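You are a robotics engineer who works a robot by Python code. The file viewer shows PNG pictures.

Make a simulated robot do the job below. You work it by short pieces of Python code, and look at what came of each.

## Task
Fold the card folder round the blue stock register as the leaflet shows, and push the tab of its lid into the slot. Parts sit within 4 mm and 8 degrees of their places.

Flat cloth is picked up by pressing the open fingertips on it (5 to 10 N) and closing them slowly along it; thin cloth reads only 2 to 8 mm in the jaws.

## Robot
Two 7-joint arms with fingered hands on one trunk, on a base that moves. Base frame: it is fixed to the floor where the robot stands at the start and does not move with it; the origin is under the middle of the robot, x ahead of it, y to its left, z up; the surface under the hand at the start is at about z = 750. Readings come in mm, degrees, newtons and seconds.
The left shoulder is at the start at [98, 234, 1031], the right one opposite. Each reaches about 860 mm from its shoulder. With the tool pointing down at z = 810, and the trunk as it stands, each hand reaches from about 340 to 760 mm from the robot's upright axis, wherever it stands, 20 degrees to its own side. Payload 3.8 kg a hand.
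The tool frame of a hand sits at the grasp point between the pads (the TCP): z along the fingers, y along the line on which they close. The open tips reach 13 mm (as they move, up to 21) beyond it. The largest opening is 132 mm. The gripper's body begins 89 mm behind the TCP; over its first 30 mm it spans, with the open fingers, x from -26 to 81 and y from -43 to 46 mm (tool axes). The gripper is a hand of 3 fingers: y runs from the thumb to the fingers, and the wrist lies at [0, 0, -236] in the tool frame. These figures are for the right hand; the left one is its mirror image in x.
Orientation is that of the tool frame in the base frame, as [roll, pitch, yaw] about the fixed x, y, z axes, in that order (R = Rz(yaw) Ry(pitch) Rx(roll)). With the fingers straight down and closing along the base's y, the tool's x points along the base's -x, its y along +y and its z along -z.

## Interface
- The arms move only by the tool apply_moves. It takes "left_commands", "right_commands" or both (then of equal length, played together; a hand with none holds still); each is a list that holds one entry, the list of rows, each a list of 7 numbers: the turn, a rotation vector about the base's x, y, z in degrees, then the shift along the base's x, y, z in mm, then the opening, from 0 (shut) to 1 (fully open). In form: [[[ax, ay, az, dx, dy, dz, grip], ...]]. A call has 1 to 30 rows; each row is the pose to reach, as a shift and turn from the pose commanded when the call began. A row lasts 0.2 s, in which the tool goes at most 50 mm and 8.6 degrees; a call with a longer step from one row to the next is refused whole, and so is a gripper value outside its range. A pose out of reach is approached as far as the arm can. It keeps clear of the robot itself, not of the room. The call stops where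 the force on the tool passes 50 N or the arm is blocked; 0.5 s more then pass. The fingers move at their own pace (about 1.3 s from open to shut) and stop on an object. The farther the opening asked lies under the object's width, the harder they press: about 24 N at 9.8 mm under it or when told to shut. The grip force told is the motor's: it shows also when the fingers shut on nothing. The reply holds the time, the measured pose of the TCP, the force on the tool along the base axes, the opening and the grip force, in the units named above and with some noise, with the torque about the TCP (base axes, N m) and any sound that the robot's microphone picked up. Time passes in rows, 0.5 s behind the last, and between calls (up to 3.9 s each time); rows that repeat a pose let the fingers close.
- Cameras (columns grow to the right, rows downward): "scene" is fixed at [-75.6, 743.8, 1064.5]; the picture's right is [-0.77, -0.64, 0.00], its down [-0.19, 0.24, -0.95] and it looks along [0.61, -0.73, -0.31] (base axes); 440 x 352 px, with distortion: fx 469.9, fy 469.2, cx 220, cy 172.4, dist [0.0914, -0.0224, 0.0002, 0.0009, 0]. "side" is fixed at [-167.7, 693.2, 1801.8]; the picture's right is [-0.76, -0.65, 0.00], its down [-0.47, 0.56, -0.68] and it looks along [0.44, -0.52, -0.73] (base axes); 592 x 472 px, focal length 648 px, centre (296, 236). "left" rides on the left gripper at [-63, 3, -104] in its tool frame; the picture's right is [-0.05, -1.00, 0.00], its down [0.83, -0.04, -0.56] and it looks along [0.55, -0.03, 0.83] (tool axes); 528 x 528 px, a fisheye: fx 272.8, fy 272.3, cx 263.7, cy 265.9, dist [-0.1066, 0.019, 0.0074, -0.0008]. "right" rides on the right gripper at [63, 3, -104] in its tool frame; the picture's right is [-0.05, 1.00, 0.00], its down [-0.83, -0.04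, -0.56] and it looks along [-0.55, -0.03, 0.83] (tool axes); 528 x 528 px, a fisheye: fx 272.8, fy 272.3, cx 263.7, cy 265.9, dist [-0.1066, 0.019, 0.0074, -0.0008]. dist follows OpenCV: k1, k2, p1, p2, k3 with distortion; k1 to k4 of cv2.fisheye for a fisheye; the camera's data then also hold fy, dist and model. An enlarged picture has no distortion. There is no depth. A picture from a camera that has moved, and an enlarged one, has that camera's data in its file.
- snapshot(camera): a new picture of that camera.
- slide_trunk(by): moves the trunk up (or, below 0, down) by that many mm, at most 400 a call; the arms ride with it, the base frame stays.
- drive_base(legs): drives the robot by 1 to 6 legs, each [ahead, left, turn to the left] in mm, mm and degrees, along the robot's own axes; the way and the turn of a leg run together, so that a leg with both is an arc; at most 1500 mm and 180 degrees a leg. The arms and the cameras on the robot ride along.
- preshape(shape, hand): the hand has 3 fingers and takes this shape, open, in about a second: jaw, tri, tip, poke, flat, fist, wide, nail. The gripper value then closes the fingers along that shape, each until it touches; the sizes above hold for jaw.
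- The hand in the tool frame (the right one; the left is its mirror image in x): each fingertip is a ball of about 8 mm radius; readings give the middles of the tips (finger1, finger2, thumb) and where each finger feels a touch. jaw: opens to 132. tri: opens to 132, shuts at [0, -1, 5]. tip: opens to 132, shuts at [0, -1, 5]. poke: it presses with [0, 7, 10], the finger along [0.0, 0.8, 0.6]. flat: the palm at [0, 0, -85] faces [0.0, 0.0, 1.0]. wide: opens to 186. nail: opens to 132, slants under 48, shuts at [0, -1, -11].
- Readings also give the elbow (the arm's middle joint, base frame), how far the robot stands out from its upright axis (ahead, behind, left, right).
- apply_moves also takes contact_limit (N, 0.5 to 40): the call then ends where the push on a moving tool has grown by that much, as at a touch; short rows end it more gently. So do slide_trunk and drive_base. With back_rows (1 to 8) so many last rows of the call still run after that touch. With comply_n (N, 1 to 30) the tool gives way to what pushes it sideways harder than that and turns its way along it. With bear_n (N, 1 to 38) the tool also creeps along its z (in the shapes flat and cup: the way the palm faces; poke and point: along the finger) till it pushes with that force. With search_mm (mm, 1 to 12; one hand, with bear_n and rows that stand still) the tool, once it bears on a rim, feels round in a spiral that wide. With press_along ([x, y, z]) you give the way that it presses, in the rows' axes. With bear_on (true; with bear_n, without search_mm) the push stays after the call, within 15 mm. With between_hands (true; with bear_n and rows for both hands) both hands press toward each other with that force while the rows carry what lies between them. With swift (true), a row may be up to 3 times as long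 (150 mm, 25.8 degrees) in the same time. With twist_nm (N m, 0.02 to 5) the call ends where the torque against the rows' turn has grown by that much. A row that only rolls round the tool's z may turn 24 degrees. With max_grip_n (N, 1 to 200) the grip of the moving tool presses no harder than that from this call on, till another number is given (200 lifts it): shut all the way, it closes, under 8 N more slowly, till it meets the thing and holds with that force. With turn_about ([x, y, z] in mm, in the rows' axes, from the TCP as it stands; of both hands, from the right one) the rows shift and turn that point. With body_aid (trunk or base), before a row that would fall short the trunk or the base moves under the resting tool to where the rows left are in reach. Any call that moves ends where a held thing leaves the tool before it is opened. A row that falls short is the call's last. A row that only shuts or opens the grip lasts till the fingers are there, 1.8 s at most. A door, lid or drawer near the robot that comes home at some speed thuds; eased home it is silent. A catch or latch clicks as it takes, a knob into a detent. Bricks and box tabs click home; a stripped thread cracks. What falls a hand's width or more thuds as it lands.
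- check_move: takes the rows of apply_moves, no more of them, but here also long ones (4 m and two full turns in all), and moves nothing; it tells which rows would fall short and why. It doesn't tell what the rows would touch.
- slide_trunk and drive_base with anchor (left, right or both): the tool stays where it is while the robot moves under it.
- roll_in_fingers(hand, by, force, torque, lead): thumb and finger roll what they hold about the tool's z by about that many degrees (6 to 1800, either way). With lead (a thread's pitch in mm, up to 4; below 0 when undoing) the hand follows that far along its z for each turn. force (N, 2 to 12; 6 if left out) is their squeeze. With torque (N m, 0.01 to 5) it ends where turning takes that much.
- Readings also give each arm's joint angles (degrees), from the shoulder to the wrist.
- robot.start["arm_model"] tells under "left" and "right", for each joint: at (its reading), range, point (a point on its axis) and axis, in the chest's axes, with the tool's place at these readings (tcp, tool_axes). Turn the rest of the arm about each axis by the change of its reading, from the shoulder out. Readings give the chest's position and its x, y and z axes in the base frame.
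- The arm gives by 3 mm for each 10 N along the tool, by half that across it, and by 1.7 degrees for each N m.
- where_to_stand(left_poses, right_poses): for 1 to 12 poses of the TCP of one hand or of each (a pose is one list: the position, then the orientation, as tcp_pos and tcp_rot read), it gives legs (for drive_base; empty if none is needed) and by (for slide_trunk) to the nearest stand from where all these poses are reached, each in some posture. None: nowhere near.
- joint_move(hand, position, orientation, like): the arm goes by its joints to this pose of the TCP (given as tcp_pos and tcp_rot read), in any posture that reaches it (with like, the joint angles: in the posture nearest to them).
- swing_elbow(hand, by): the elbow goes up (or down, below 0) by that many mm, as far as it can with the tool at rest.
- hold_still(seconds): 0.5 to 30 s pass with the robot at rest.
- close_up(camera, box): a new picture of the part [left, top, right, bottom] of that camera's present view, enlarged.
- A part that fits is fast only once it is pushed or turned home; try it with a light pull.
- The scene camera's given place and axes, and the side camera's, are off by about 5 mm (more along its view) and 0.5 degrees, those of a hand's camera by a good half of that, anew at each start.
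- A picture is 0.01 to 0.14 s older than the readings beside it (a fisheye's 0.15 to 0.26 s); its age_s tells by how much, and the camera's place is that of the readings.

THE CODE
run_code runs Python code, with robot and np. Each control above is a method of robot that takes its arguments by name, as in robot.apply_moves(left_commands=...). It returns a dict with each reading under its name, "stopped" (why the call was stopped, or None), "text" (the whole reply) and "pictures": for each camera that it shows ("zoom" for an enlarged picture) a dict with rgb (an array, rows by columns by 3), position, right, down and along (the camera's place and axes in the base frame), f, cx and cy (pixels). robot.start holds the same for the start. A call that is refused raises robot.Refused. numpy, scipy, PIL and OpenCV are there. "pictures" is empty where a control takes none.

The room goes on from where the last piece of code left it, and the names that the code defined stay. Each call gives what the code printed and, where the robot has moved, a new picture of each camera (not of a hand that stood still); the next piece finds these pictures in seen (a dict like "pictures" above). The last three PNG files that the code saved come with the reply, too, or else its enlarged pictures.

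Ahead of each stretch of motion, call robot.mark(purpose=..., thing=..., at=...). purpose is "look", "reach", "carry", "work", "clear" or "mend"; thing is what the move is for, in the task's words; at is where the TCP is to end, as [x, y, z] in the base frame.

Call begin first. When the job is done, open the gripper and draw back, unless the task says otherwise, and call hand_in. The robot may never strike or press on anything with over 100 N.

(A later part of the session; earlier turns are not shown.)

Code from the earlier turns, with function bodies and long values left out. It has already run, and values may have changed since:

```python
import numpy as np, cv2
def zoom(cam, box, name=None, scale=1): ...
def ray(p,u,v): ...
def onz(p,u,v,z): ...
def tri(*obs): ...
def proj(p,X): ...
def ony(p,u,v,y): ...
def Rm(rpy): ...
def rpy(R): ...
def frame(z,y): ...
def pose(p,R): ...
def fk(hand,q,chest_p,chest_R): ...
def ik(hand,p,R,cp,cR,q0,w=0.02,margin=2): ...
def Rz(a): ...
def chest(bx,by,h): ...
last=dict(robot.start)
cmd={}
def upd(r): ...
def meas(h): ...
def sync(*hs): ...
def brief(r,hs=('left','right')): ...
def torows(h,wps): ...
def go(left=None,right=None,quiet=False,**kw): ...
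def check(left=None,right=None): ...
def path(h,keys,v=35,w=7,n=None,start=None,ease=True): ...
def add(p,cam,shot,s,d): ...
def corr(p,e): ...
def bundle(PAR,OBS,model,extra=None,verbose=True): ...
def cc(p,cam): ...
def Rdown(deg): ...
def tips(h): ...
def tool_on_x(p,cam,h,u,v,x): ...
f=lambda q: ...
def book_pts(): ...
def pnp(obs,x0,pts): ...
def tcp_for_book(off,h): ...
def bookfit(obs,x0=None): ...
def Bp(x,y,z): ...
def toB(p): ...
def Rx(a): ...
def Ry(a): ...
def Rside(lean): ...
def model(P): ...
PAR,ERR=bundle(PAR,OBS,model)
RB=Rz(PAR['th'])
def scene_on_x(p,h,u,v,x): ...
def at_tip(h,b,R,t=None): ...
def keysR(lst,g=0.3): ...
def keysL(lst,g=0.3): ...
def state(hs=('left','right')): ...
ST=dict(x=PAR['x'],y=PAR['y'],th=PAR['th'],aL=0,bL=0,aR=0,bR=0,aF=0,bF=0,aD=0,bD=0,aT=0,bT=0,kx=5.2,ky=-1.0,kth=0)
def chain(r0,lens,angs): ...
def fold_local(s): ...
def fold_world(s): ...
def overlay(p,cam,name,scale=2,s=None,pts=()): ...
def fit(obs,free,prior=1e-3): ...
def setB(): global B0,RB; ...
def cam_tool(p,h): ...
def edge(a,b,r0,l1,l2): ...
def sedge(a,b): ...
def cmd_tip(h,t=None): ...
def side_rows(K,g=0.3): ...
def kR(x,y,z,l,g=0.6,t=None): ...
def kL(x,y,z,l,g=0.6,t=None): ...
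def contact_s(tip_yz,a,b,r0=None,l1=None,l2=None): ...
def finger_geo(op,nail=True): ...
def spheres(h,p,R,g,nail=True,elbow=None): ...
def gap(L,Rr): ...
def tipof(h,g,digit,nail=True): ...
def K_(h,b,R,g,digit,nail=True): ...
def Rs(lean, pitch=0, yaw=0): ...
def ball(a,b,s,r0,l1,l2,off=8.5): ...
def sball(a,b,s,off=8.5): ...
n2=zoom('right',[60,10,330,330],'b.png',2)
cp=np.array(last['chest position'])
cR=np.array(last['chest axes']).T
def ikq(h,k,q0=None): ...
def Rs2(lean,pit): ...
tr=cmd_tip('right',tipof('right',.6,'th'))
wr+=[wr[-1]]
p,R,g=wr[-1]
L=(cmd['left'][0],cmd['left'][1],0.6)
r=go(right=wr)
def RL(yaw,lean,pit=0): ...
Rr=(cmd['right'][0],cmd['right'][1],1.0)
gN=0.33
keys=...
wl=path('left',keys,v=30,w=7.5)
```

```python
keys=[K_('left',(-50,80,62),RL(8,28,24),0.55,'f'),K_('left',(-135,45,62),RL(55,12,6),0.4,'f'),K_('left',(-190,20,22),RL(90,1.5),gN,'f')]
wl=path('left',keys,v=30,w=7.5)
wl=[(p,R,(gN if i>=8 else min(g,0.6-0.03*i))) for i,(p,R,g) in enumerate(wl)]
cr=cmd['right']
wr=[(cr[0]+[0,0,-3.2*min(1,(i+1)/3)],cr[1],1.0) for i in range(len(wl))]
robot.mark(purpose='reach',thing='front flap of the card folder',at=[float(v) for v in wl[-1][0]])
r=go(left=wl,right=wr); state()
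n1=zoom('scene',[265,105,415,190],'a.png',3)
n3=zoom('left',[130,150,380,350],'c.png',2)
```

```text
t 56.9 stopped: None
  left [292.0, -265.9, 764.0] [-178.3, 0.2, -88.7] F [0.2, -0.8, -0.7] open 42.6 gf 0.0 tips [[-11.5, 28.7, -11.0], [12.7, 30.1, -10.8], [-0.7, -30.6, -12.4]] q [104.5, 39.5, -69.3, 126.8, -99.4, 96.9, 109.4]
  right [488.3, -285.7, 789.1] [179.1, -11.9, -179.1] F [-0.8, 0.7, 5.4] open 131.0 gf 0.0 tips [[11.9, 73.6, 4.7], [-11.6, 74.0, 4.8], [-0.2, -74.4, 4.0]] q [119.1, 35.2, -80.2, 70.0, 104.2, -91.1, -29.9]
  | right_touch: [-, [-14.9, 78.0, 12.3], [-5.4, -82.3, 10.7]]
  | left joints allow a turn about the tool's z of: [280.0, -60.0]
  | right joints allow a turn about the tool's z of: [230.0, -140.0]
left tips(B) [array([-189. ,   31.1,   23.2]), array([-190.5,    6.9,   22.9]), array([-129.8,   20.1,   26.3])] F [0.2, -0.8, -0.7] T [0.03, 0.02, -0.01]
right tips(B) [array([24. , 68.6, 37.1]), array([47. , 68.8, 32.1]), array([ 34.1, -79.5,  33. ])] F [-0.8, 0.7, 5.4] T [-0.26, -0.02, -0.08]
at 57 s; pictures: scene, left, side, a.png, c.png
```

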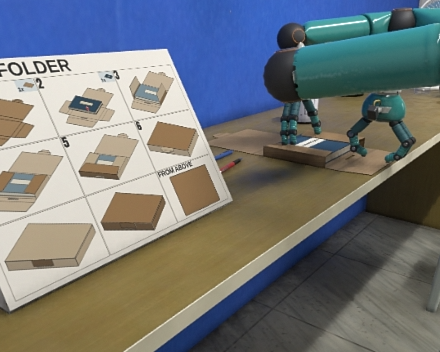

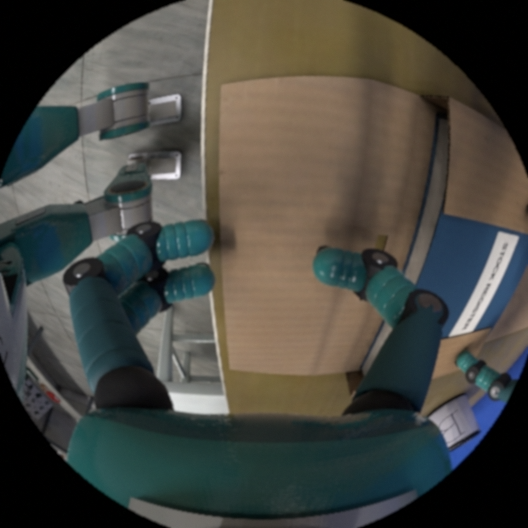

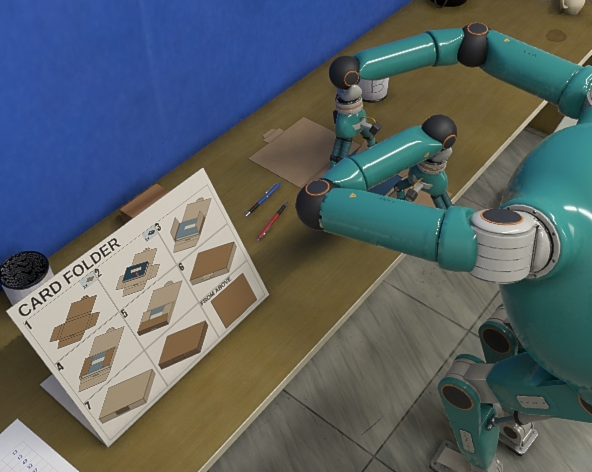

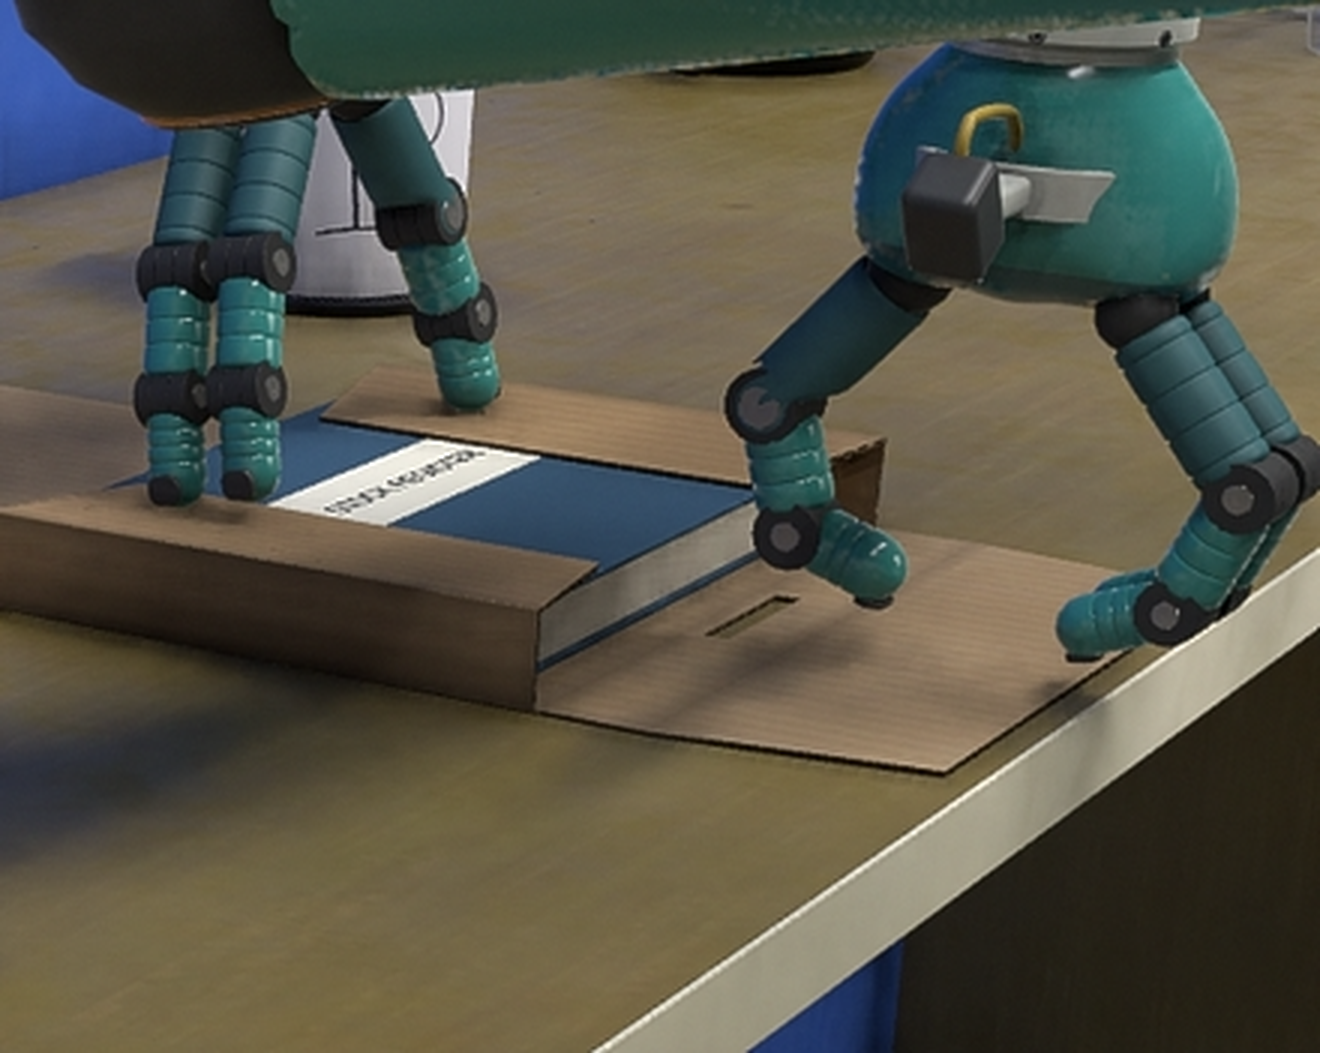

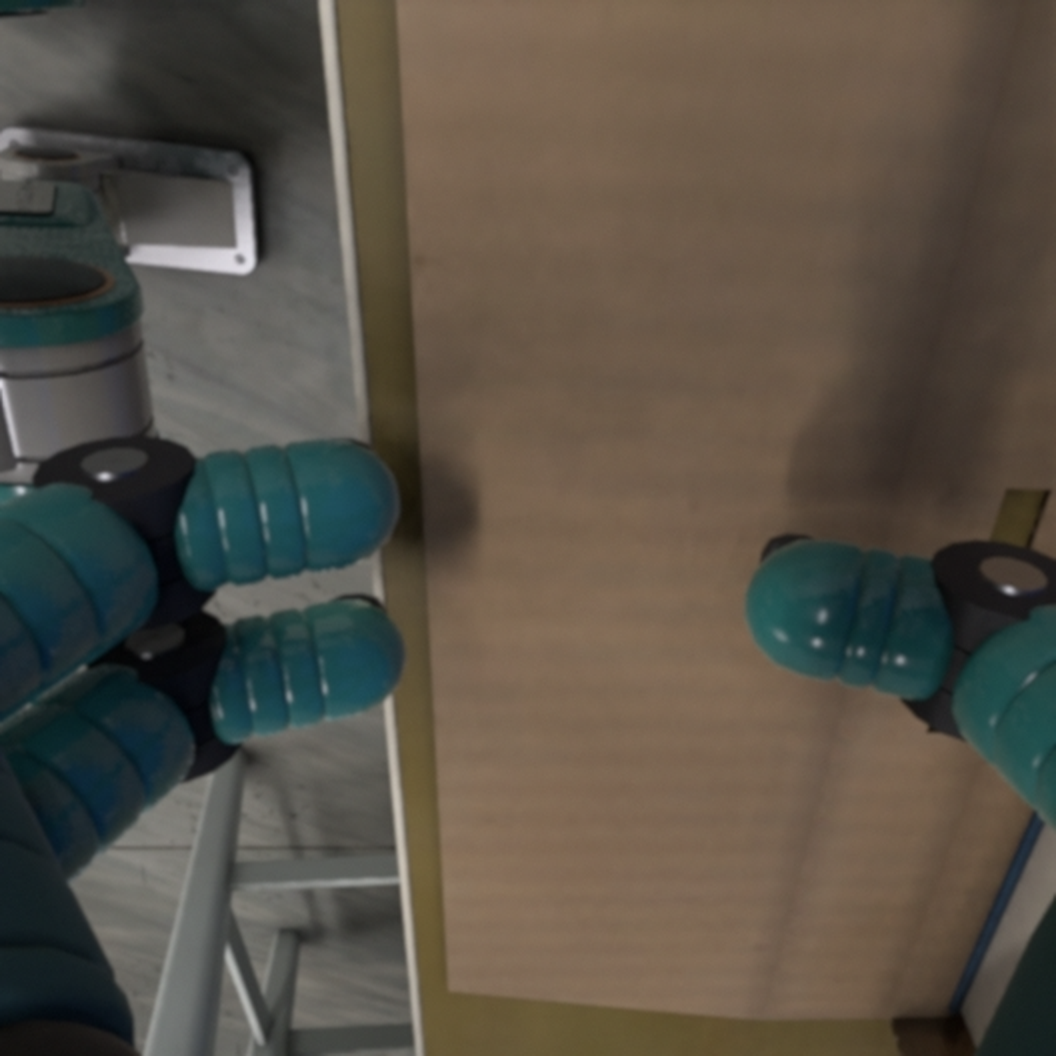

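```python
C=cc(n3,'left')
for nm,uv,z in [('flap',(398,10),752.5),('flap',(420,450),752.5),('flap',(447,991),752.5),('table',(318,10),750.8),('table',(355,400),750.8),('table',(414,1040),750.8)]:
    print(nm,toB(onz(C,uv[0]/2,uv[1]/2,z)))
for t in tips('left'): print(proj(C,t)*2)
print(toB(cmd['left'][0]),toB(meas('left')[0]))
```

```text
flap [-182.3   80.6    1.5]
flap [-182.2   28.8    1.5]
flap [-182.   -95.8    1.5]
table [-191.3   80.1   -0.2]
table [-190.9   35.1   -0.2]
table [-190.1 -116.6   -0.2]
[341.6 506.9]
[347.5 667.5]
[823.5 609. ]
[-159.9   20.    11.8] [-160.    19.6   13. ]
at 57 s; pictures: none, as the robot has not moved
```

```python
R90=RL(90,1.5)
robot.mark(purpose='reach',thing='front flap of the card folder',at=[float(v) for v in K_('left',(-190.5,20,8),R90,gN,'f')[0]])
r=go(left=[K_('left',(-190.3,20,z),R90,gN,'f') for z in (17,11.5,8.5,7.5)],quiet=True); state(['left'])
cl=cmd['left']
robot.mark(purpose='work',thing='front flap of the card folder',at=[float(v) for v in cl[0]+RB@[6,0,-1]])
r=go(left=[(cl[0]+RB@[d,0,0],cl[1],gN) for d in (0,0.3,1,2,3,4,5,5.6,5.6,5.6)],bear_n=2.5,press_along=[0,0,-1]); state()
n1=zoom('scene',[345,135,415,180],'a.png',3)
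n3=zoom('left',[130,200,270,340],'c.png',1)
```

```text
left tips(B) [array([-189.1,   30.7,    6.6]), array([-190.7,    6.5,    6.3]), array([-130. ,   19.5,    9.9])] F [0.4, 0.2, 0.0] T [0.0, -0.01, -0.03]
t 60.7 stopped: None
  left [296.1, -266.7, 749.1] [-178.3, 0.1, -89.1] F [-1.0, -0.1, 4.2] open 43.0 gf 0.0 tips [[-12.1, 30.1, -10.9], [12.7, 30.1, -10.8], [-0.7, -30.6, -12.4]] q [103.0, 39.3, -70.6, 125.4, -101.7, 95.7, 107.7]
  | left_touch: [[-11.2, 24.9, -4.6], [11.8, 26.4, -3.7], -]
  | right_touch: [-, [-13.9, 76.4, 12.3], [-5.3, -81.6, 11.7]]
  | left joints allow a turn about the tool's z of: [280.0, -70.0]
left tips(B) [array([-186.3,   31. ,    8.1]), array([-186.5,    6.2,    8. ]), array([-125.7,   19. ,   11.4])] F [-1.0, -0.1, 4.2] T [-0.03, 0.08, -0.01]
right tips(B) [array([23.7, 68.1, 37.1]), array([46.7, 68.3, 32.2]), array([ 34. , -80. ,  32.6])] F [0.2, -0.4, 4.9] T [-0.28, -0.02, -0.04]
at 61 s; pictures: scene, left, side, a.png, c.png
```

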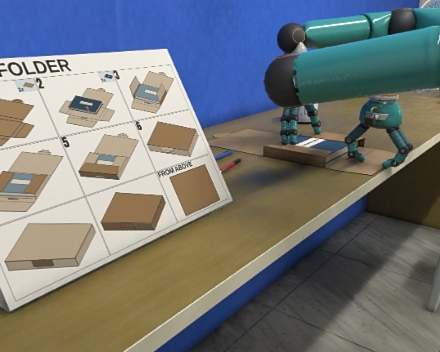

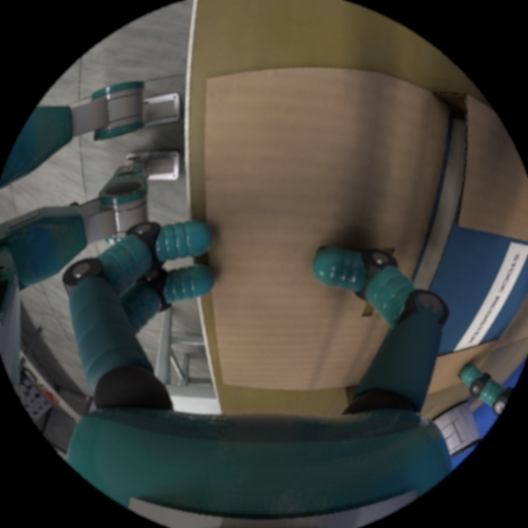

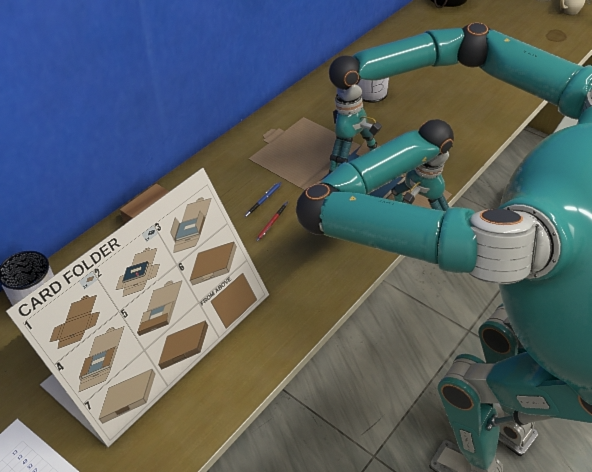

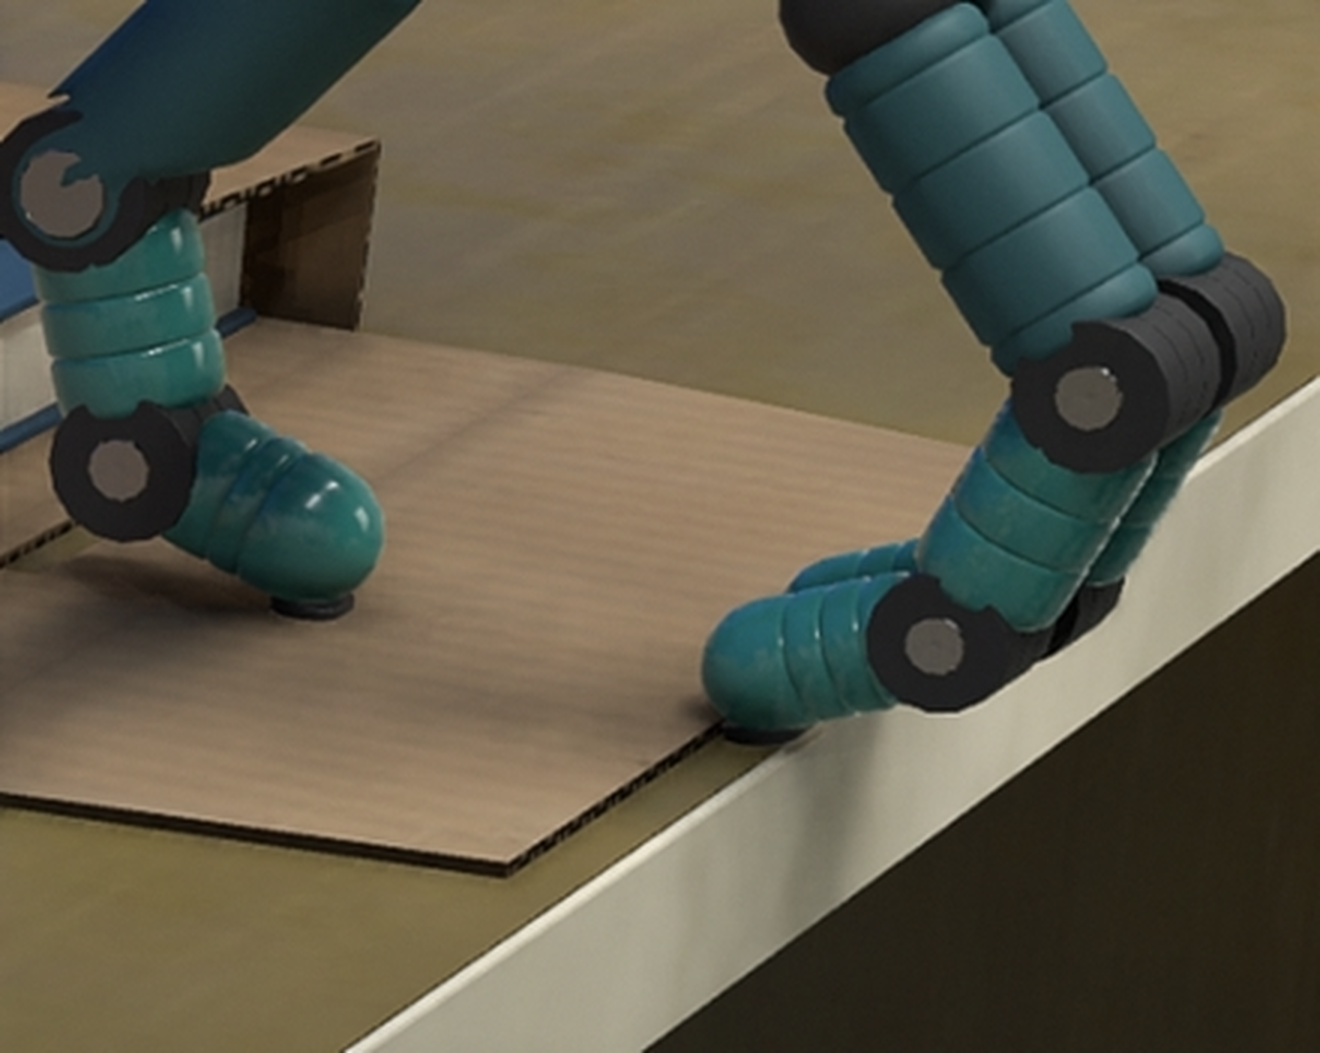

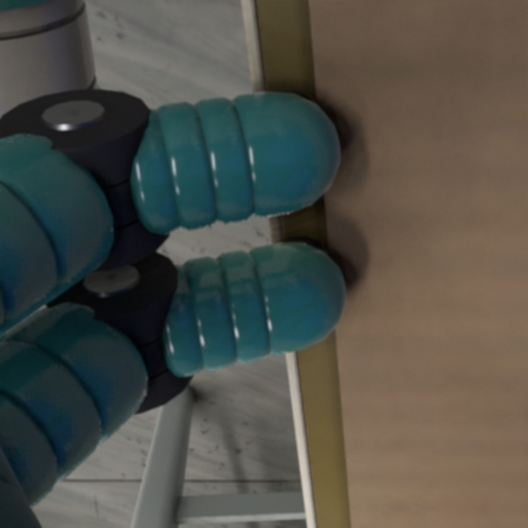

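```python
cl=cmd['left']; F0=cl
K=[(0.7,0),(1.5,0),(2.0,0.7),(2.5,2),(2.9,4),(3.3,7),(3.9,11),(3.9,11)]
r=go(left=[(cl[0]+RB@[d,0,z],cl[1],gN) for d,z in K]); state()
n1=zoom('scene',[335,125,415,180],'a.png',3)
n3=zoom('left',[130,200,270,340],'c.png',1)
```

```text
t 62.8 stopped: None
  left [300.5, -265.8, 755.0] [-178.5, 0.3, -89.0] F [-6.7, 1.1, 0.2] open 43.6 gf 0.0 tips [[-11.7, 31.1, -11.2], [12.6, 31.0, -10.3], [-0.7, -30.6, -12.4]] q [103.8, 39.6, -69.7, 125.1, -100.4, 96.3, 107.1]
  | left_touch: [[-13.4, 27.1, -2.1], [12.1, 26.0, -3.7], -]
  | right_touch: [-, [-13.8, 75.6, 12.4], [-4.7, -82.0, 11.5]]
  | left joints allow a turn about the tool's z of: [280.0, -70.0]
left tips(B) [array([-182.8,   31.3,   14.4]), array([-182.9,    7. ,   13.4]), array([-121.3,   19.8,   17.2])] F [-6.7, 1.1, 0.2] T [-0.02, -0.02, -0.04]
right tips(B) [array([25. , 69.3, 37.6]), array([48.4, 71.2, 33.4]), array([ 35. , -77.7,  34. ])] F [1.6, -0.2, 5.9] T [-0.27, -0.06, 0.14]
at 63 s; pictures: scene, left, side, a.png, c.png
```

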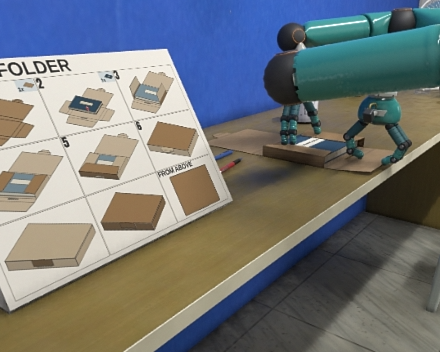

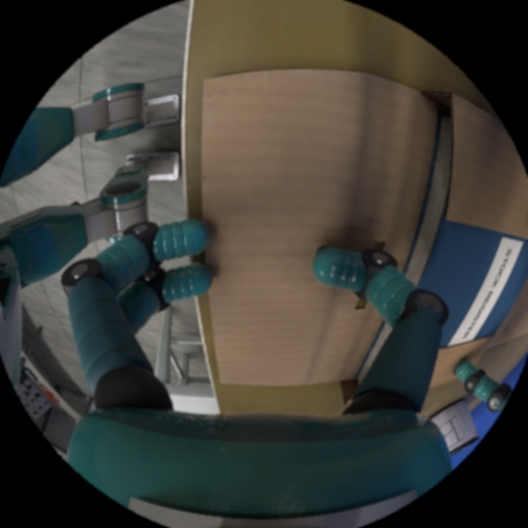

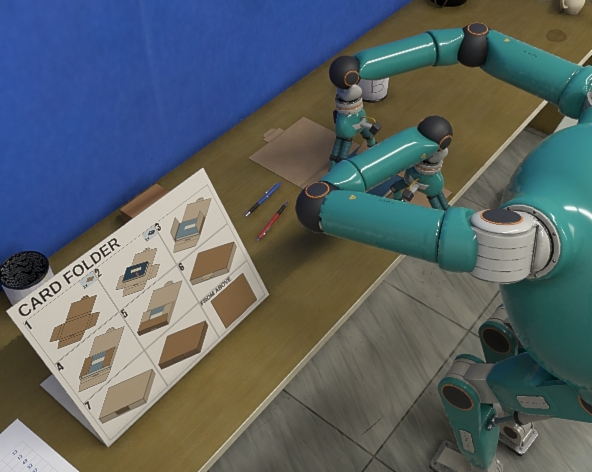

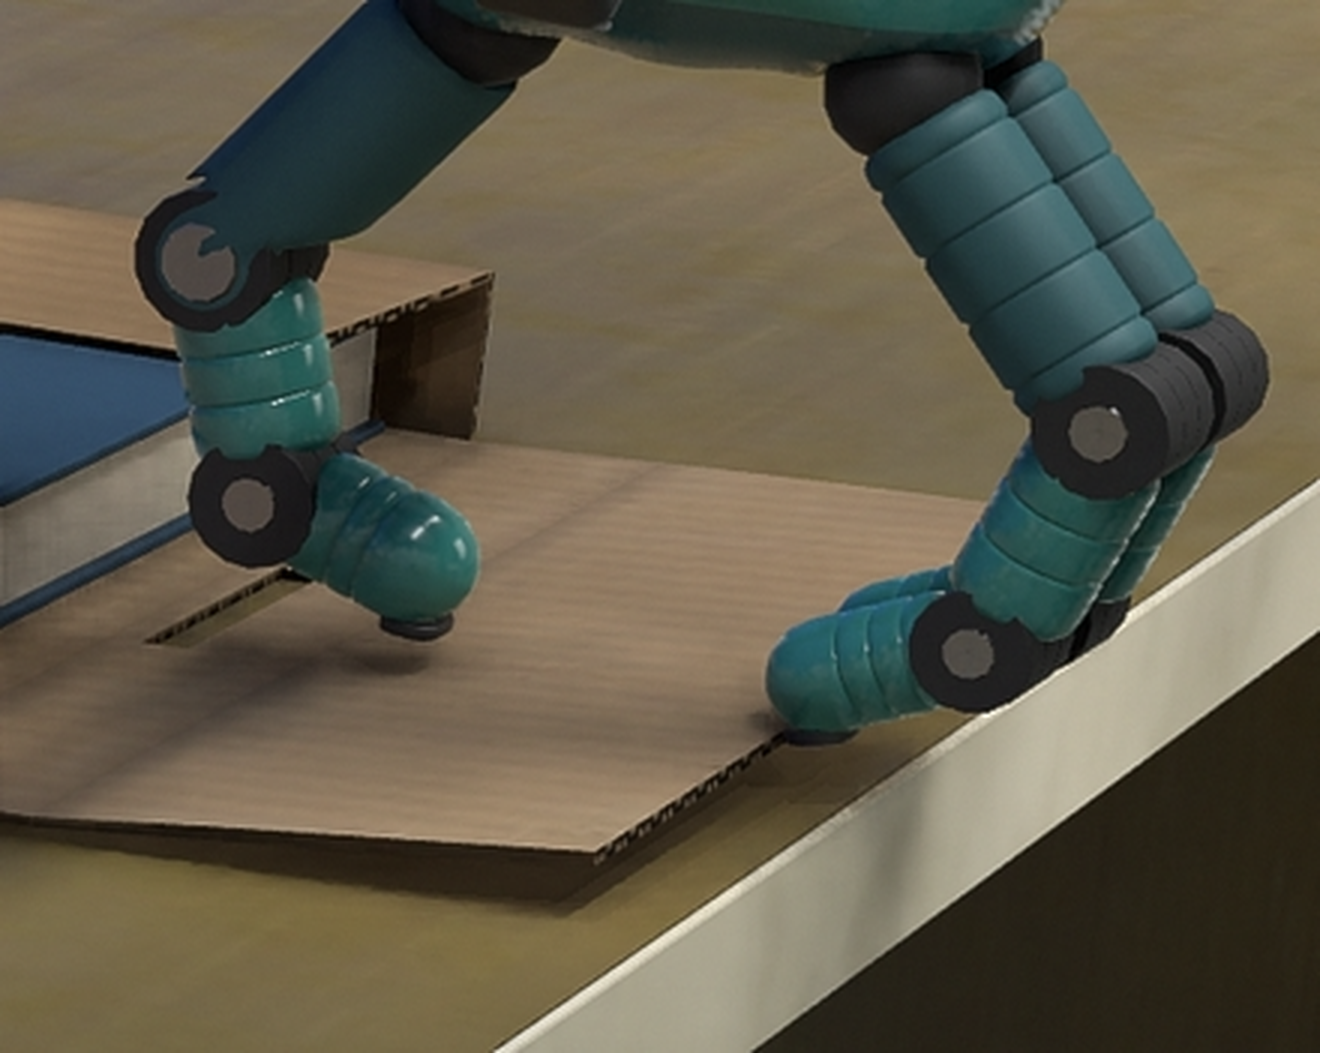

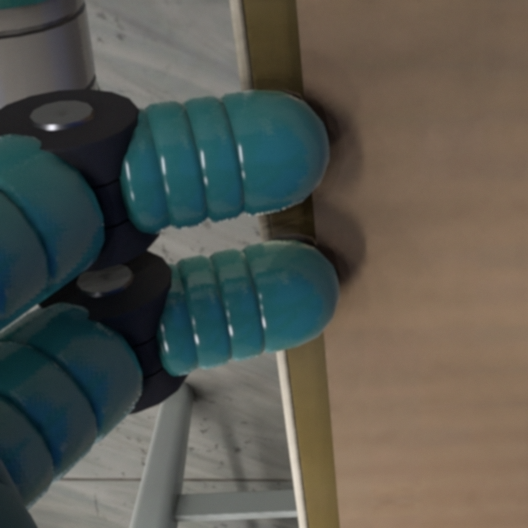

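```python
pm,_=meas('left'); cmd['left']=(pm+RB@[1.0,0,0.5],R90)
cl=cmd['left']; b0=np.radians(6); wl=[]
for b in (10,15,21,28,35,42,49,56,62,66,66):
    t=np.radians(b); I=2.7
    d=[68*(np.cos(b0)-np.cos(t))-2.7+I*np.cos(t),0,68*(np.sin(t)-np.sin(b0))-I*np.sin(t)]
    wl.append((cl[0]+RB@d,cl[1],gN))
Rr=(cmd['right'][0],cmd['right'][1],1.0); print([gap(k,Rr)[0] for k in wl])
robot.mark(purpose='work',thing='front flap of the card folder',at=[float(v) for v in wl[-1][0]])
r=go(left=wl); state()
n1=zoom('scene',[295,100,405,180],'a.png',3)
n3=zoom('left',[130,200,270,340],'c.png',1)
```

```text
[88.3, 86.2, 83.4, 77.4, 70.0, 62.5, 54.9, 47.3, 41.0, 36.9, 36.9]
t 65.2 stopped: None
  left [339.4, -265.5, 810.5] [-178.7, 0.3, -88.6] F [0.6, -0.4, -0.1] open 41.1 gf 0.1 tips [[-11.0, 28.9, -10.6], [11.5, 28.3, -10.7], [-0.7, -30.6, -12.4]] q [108.8, 41.7, -64.0, 118.7, -92.8, 99.3, 100.6]
  | right_touch: [-, [-16.1, 78.6, 12.3], [-5.7, -80.6, 10.9]]
  | left joints allow a turn about the tool's z of: [270.0, -70.0]
left tips(B) [array([-141.8,   29.7,   69.5]), array([-141.2,    7.2,   69.5]), array([-82.3,  19.4,  72.6])] F [0.6, -0.4, -0.1] T [0.0, 0.0, 0.01]
right tips(B) [array([25.1, 69.2, 37.5]), array([48.5, 68.8, 31.4]), array([ 35.4, -78.1,  32.6])] F [0.8, 1.3, 5.7] T [-0.3, -0.01, 0.06]
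at 65 s; pictures: scene, left, side, a.png, c.png
```

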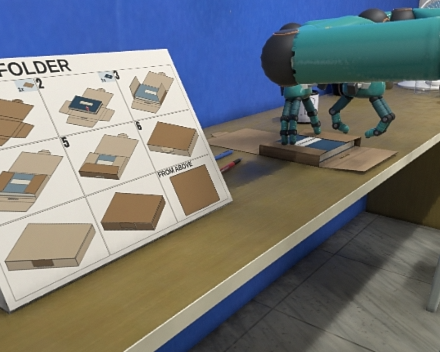

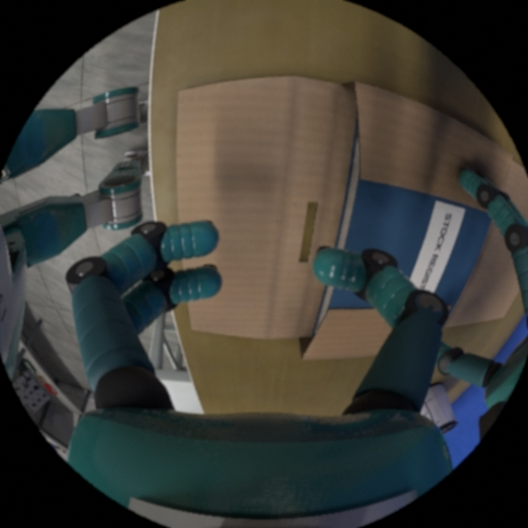

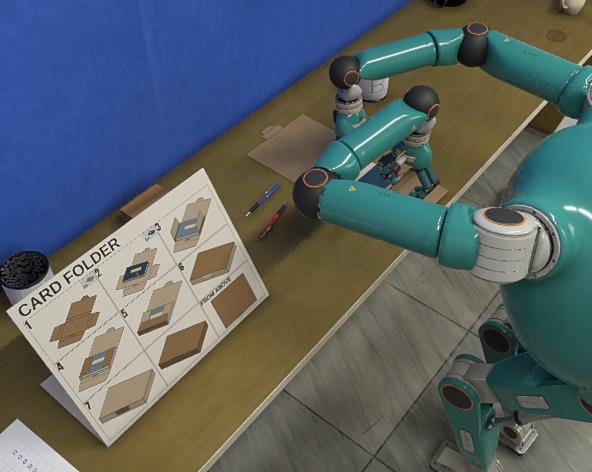

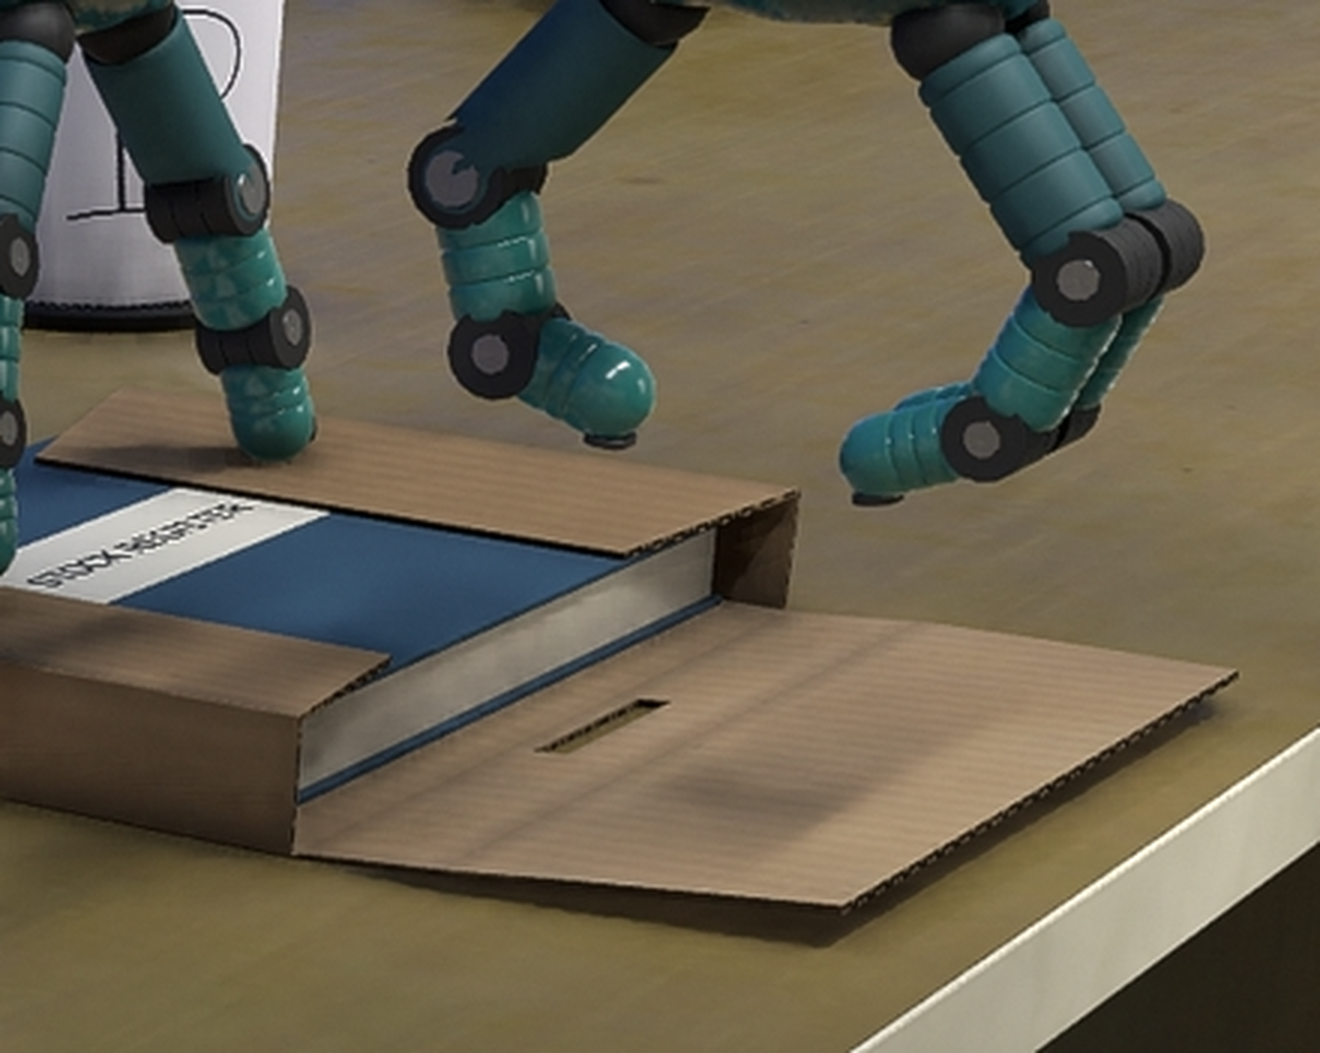

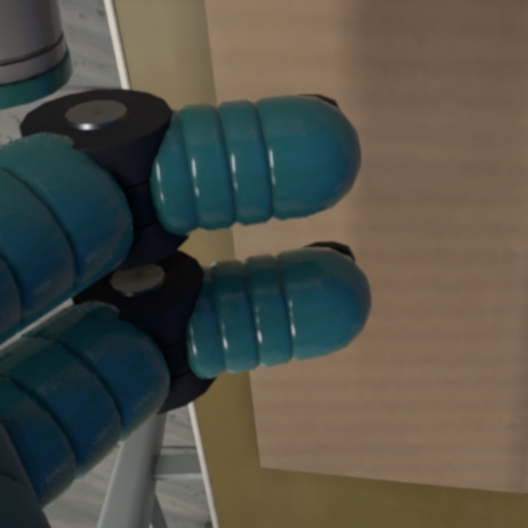

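```python
n2=zoom('scene',[200,110,400,190],'a.png',3)
n3=zoom('left',[150,50,420,380],'c.png',2)
n4=zoom('side',[235,100,345,200],'b.png',2)
```

```text
at 65 s; pictures: a.png, c.png, b.png
```

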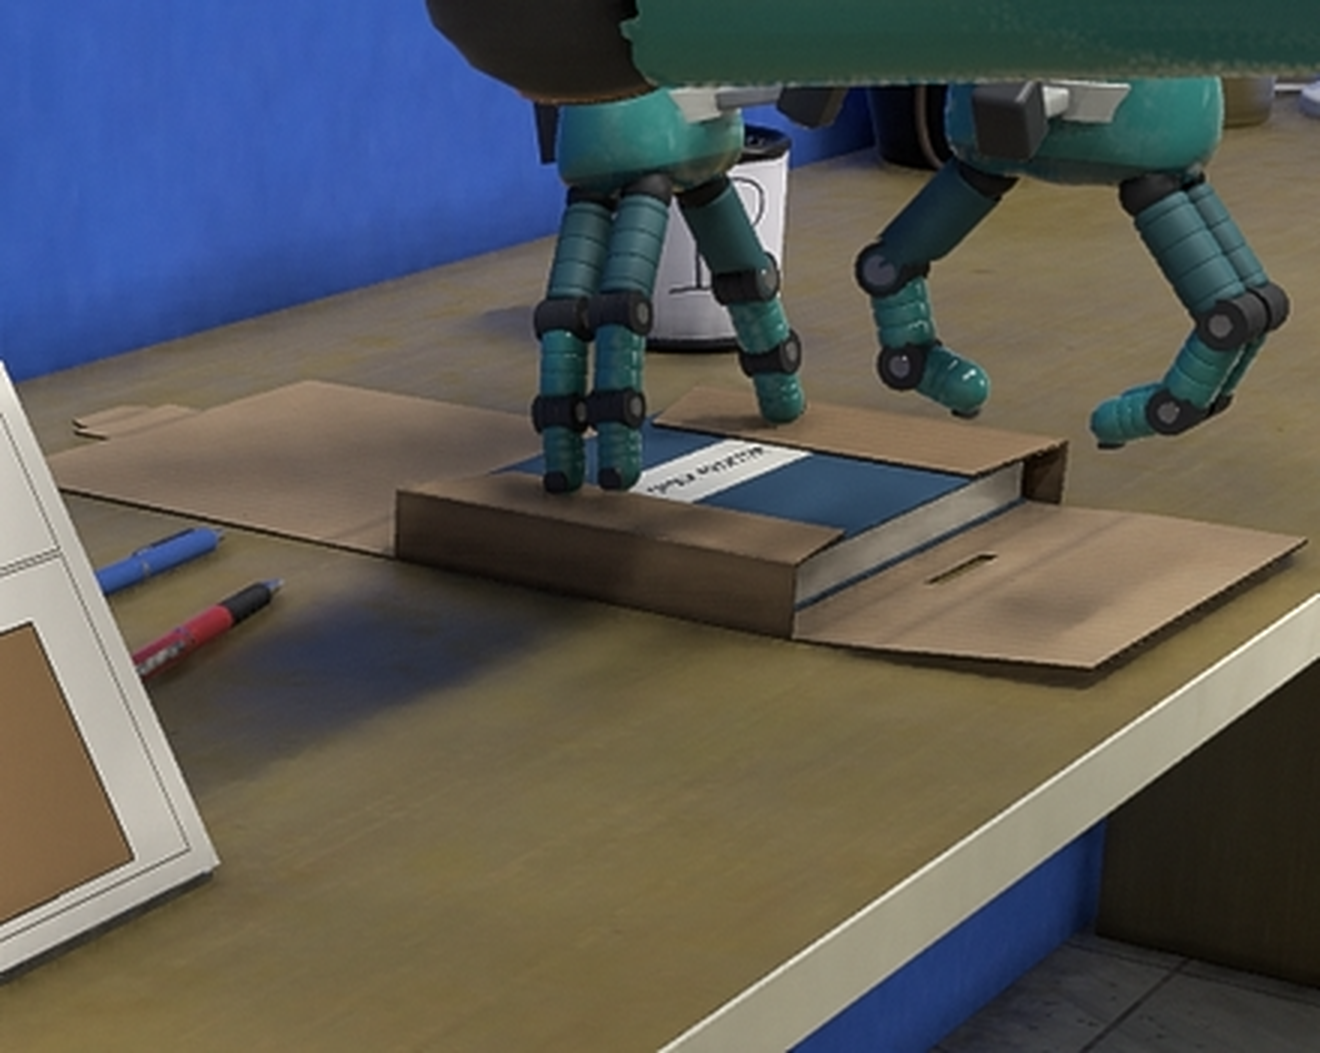

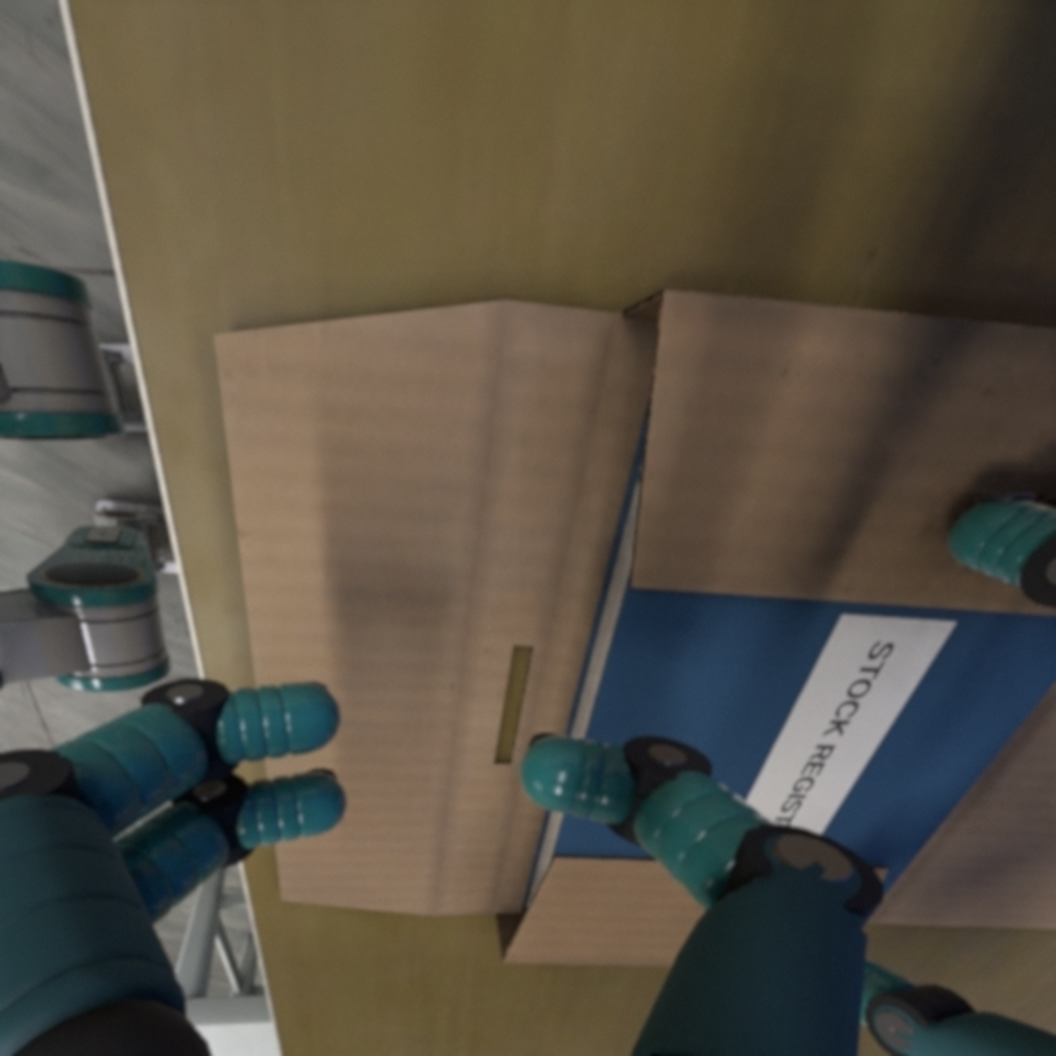

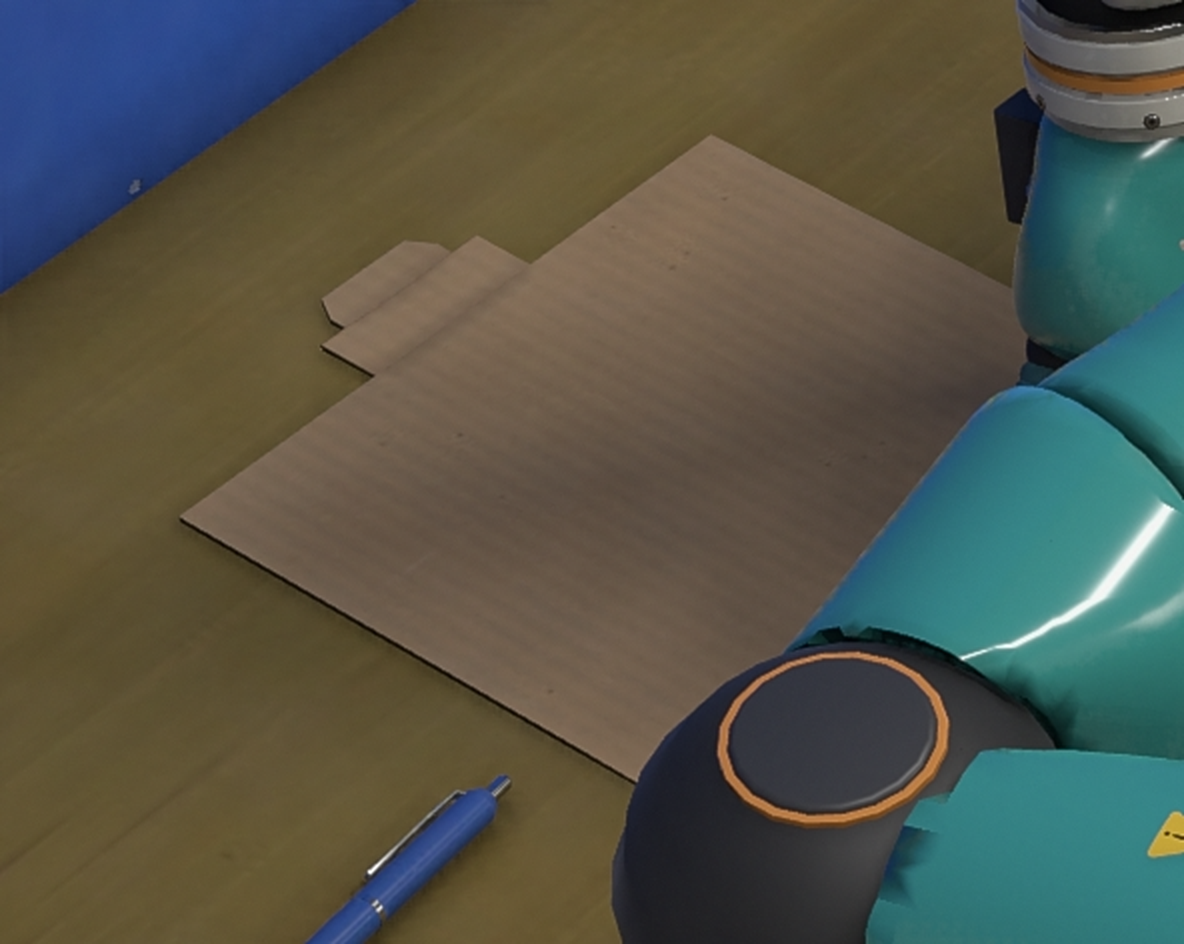

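```python
fit([(n1,'scene',3,dict(b_fl=(296,853),b_fr=(785,608),F_l=(843,909),F_r=(1238,674),si_l=(535,752),si_r=(645,702),Fc_l=(438,872),B_fr=(722,603),R_f=(627,556))),
     (n2,'scene',3,dict(D_r=(307,380),T0_l=(108,438),b_bl=(397,558))),
     (n4,'side',2,dict(D_r=(711,136),D_l=(180,519),T0_l=(373,376),T0_r=(531,264))),
     (n3,'left',2,dict(F_l=(215,335),F_r=(281,901),Fc_l=(505,299),b_fl=(622,313),so_l=(513,646),so_r=(495,764),L_f=(631,588),Lb_fl=(841,614),Lb_bl=(957,621)))],['x','y','th','aF','bF','aL','bL','aR','bR','kx','ky'],prior=0.03)
setB(); state(); print(edge(ST['aF'],ST['bF'],PAR['a'],PAR['fw'],PAR['ff']))
C=cc(n3,'left'); print('table edge',toB(onz(C,60/2,0,750.8)),toB(onz(C,273/2,1040/2,750.8)))
```

```text
{'x': 464.5, 'y': -282.9, 'th': 0.2, 'aF': 6.2, 'bF': -3.2, 'aL': 95.8, 'bL': 88.5, 'aR': 83.9, 'bR': 101.8, 'kx': 5.8, 'ky': -0.6} rms mm 0.73 [('Fc_l', [1.8, -0.6]), ('b_bl', [-1.8, 0.1])]
left tips(B) [array([-154.4,   28.1,   69.5]), array([-153.3,    5.6,   69.5]), array([-94.7,  19.1,  72.6])] F [0.6, -0.4, -0.1] T [0.0, 0.0, 0.01]
right tips(B) [array([11.6, 71.3, 37.5]), array([35. , 71.4, 31.4]), array([ 25.2, -75.8,  32.6])] F [0.8, 1.3, 5.7] T [-0.3, -0.01, 0.06]
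[179.8   6.9]
table edge [-205.7  148.5   -0.2] [-198.  -230.    -0.2]
at 65 s; pictures: none, as the robot has not moved
```

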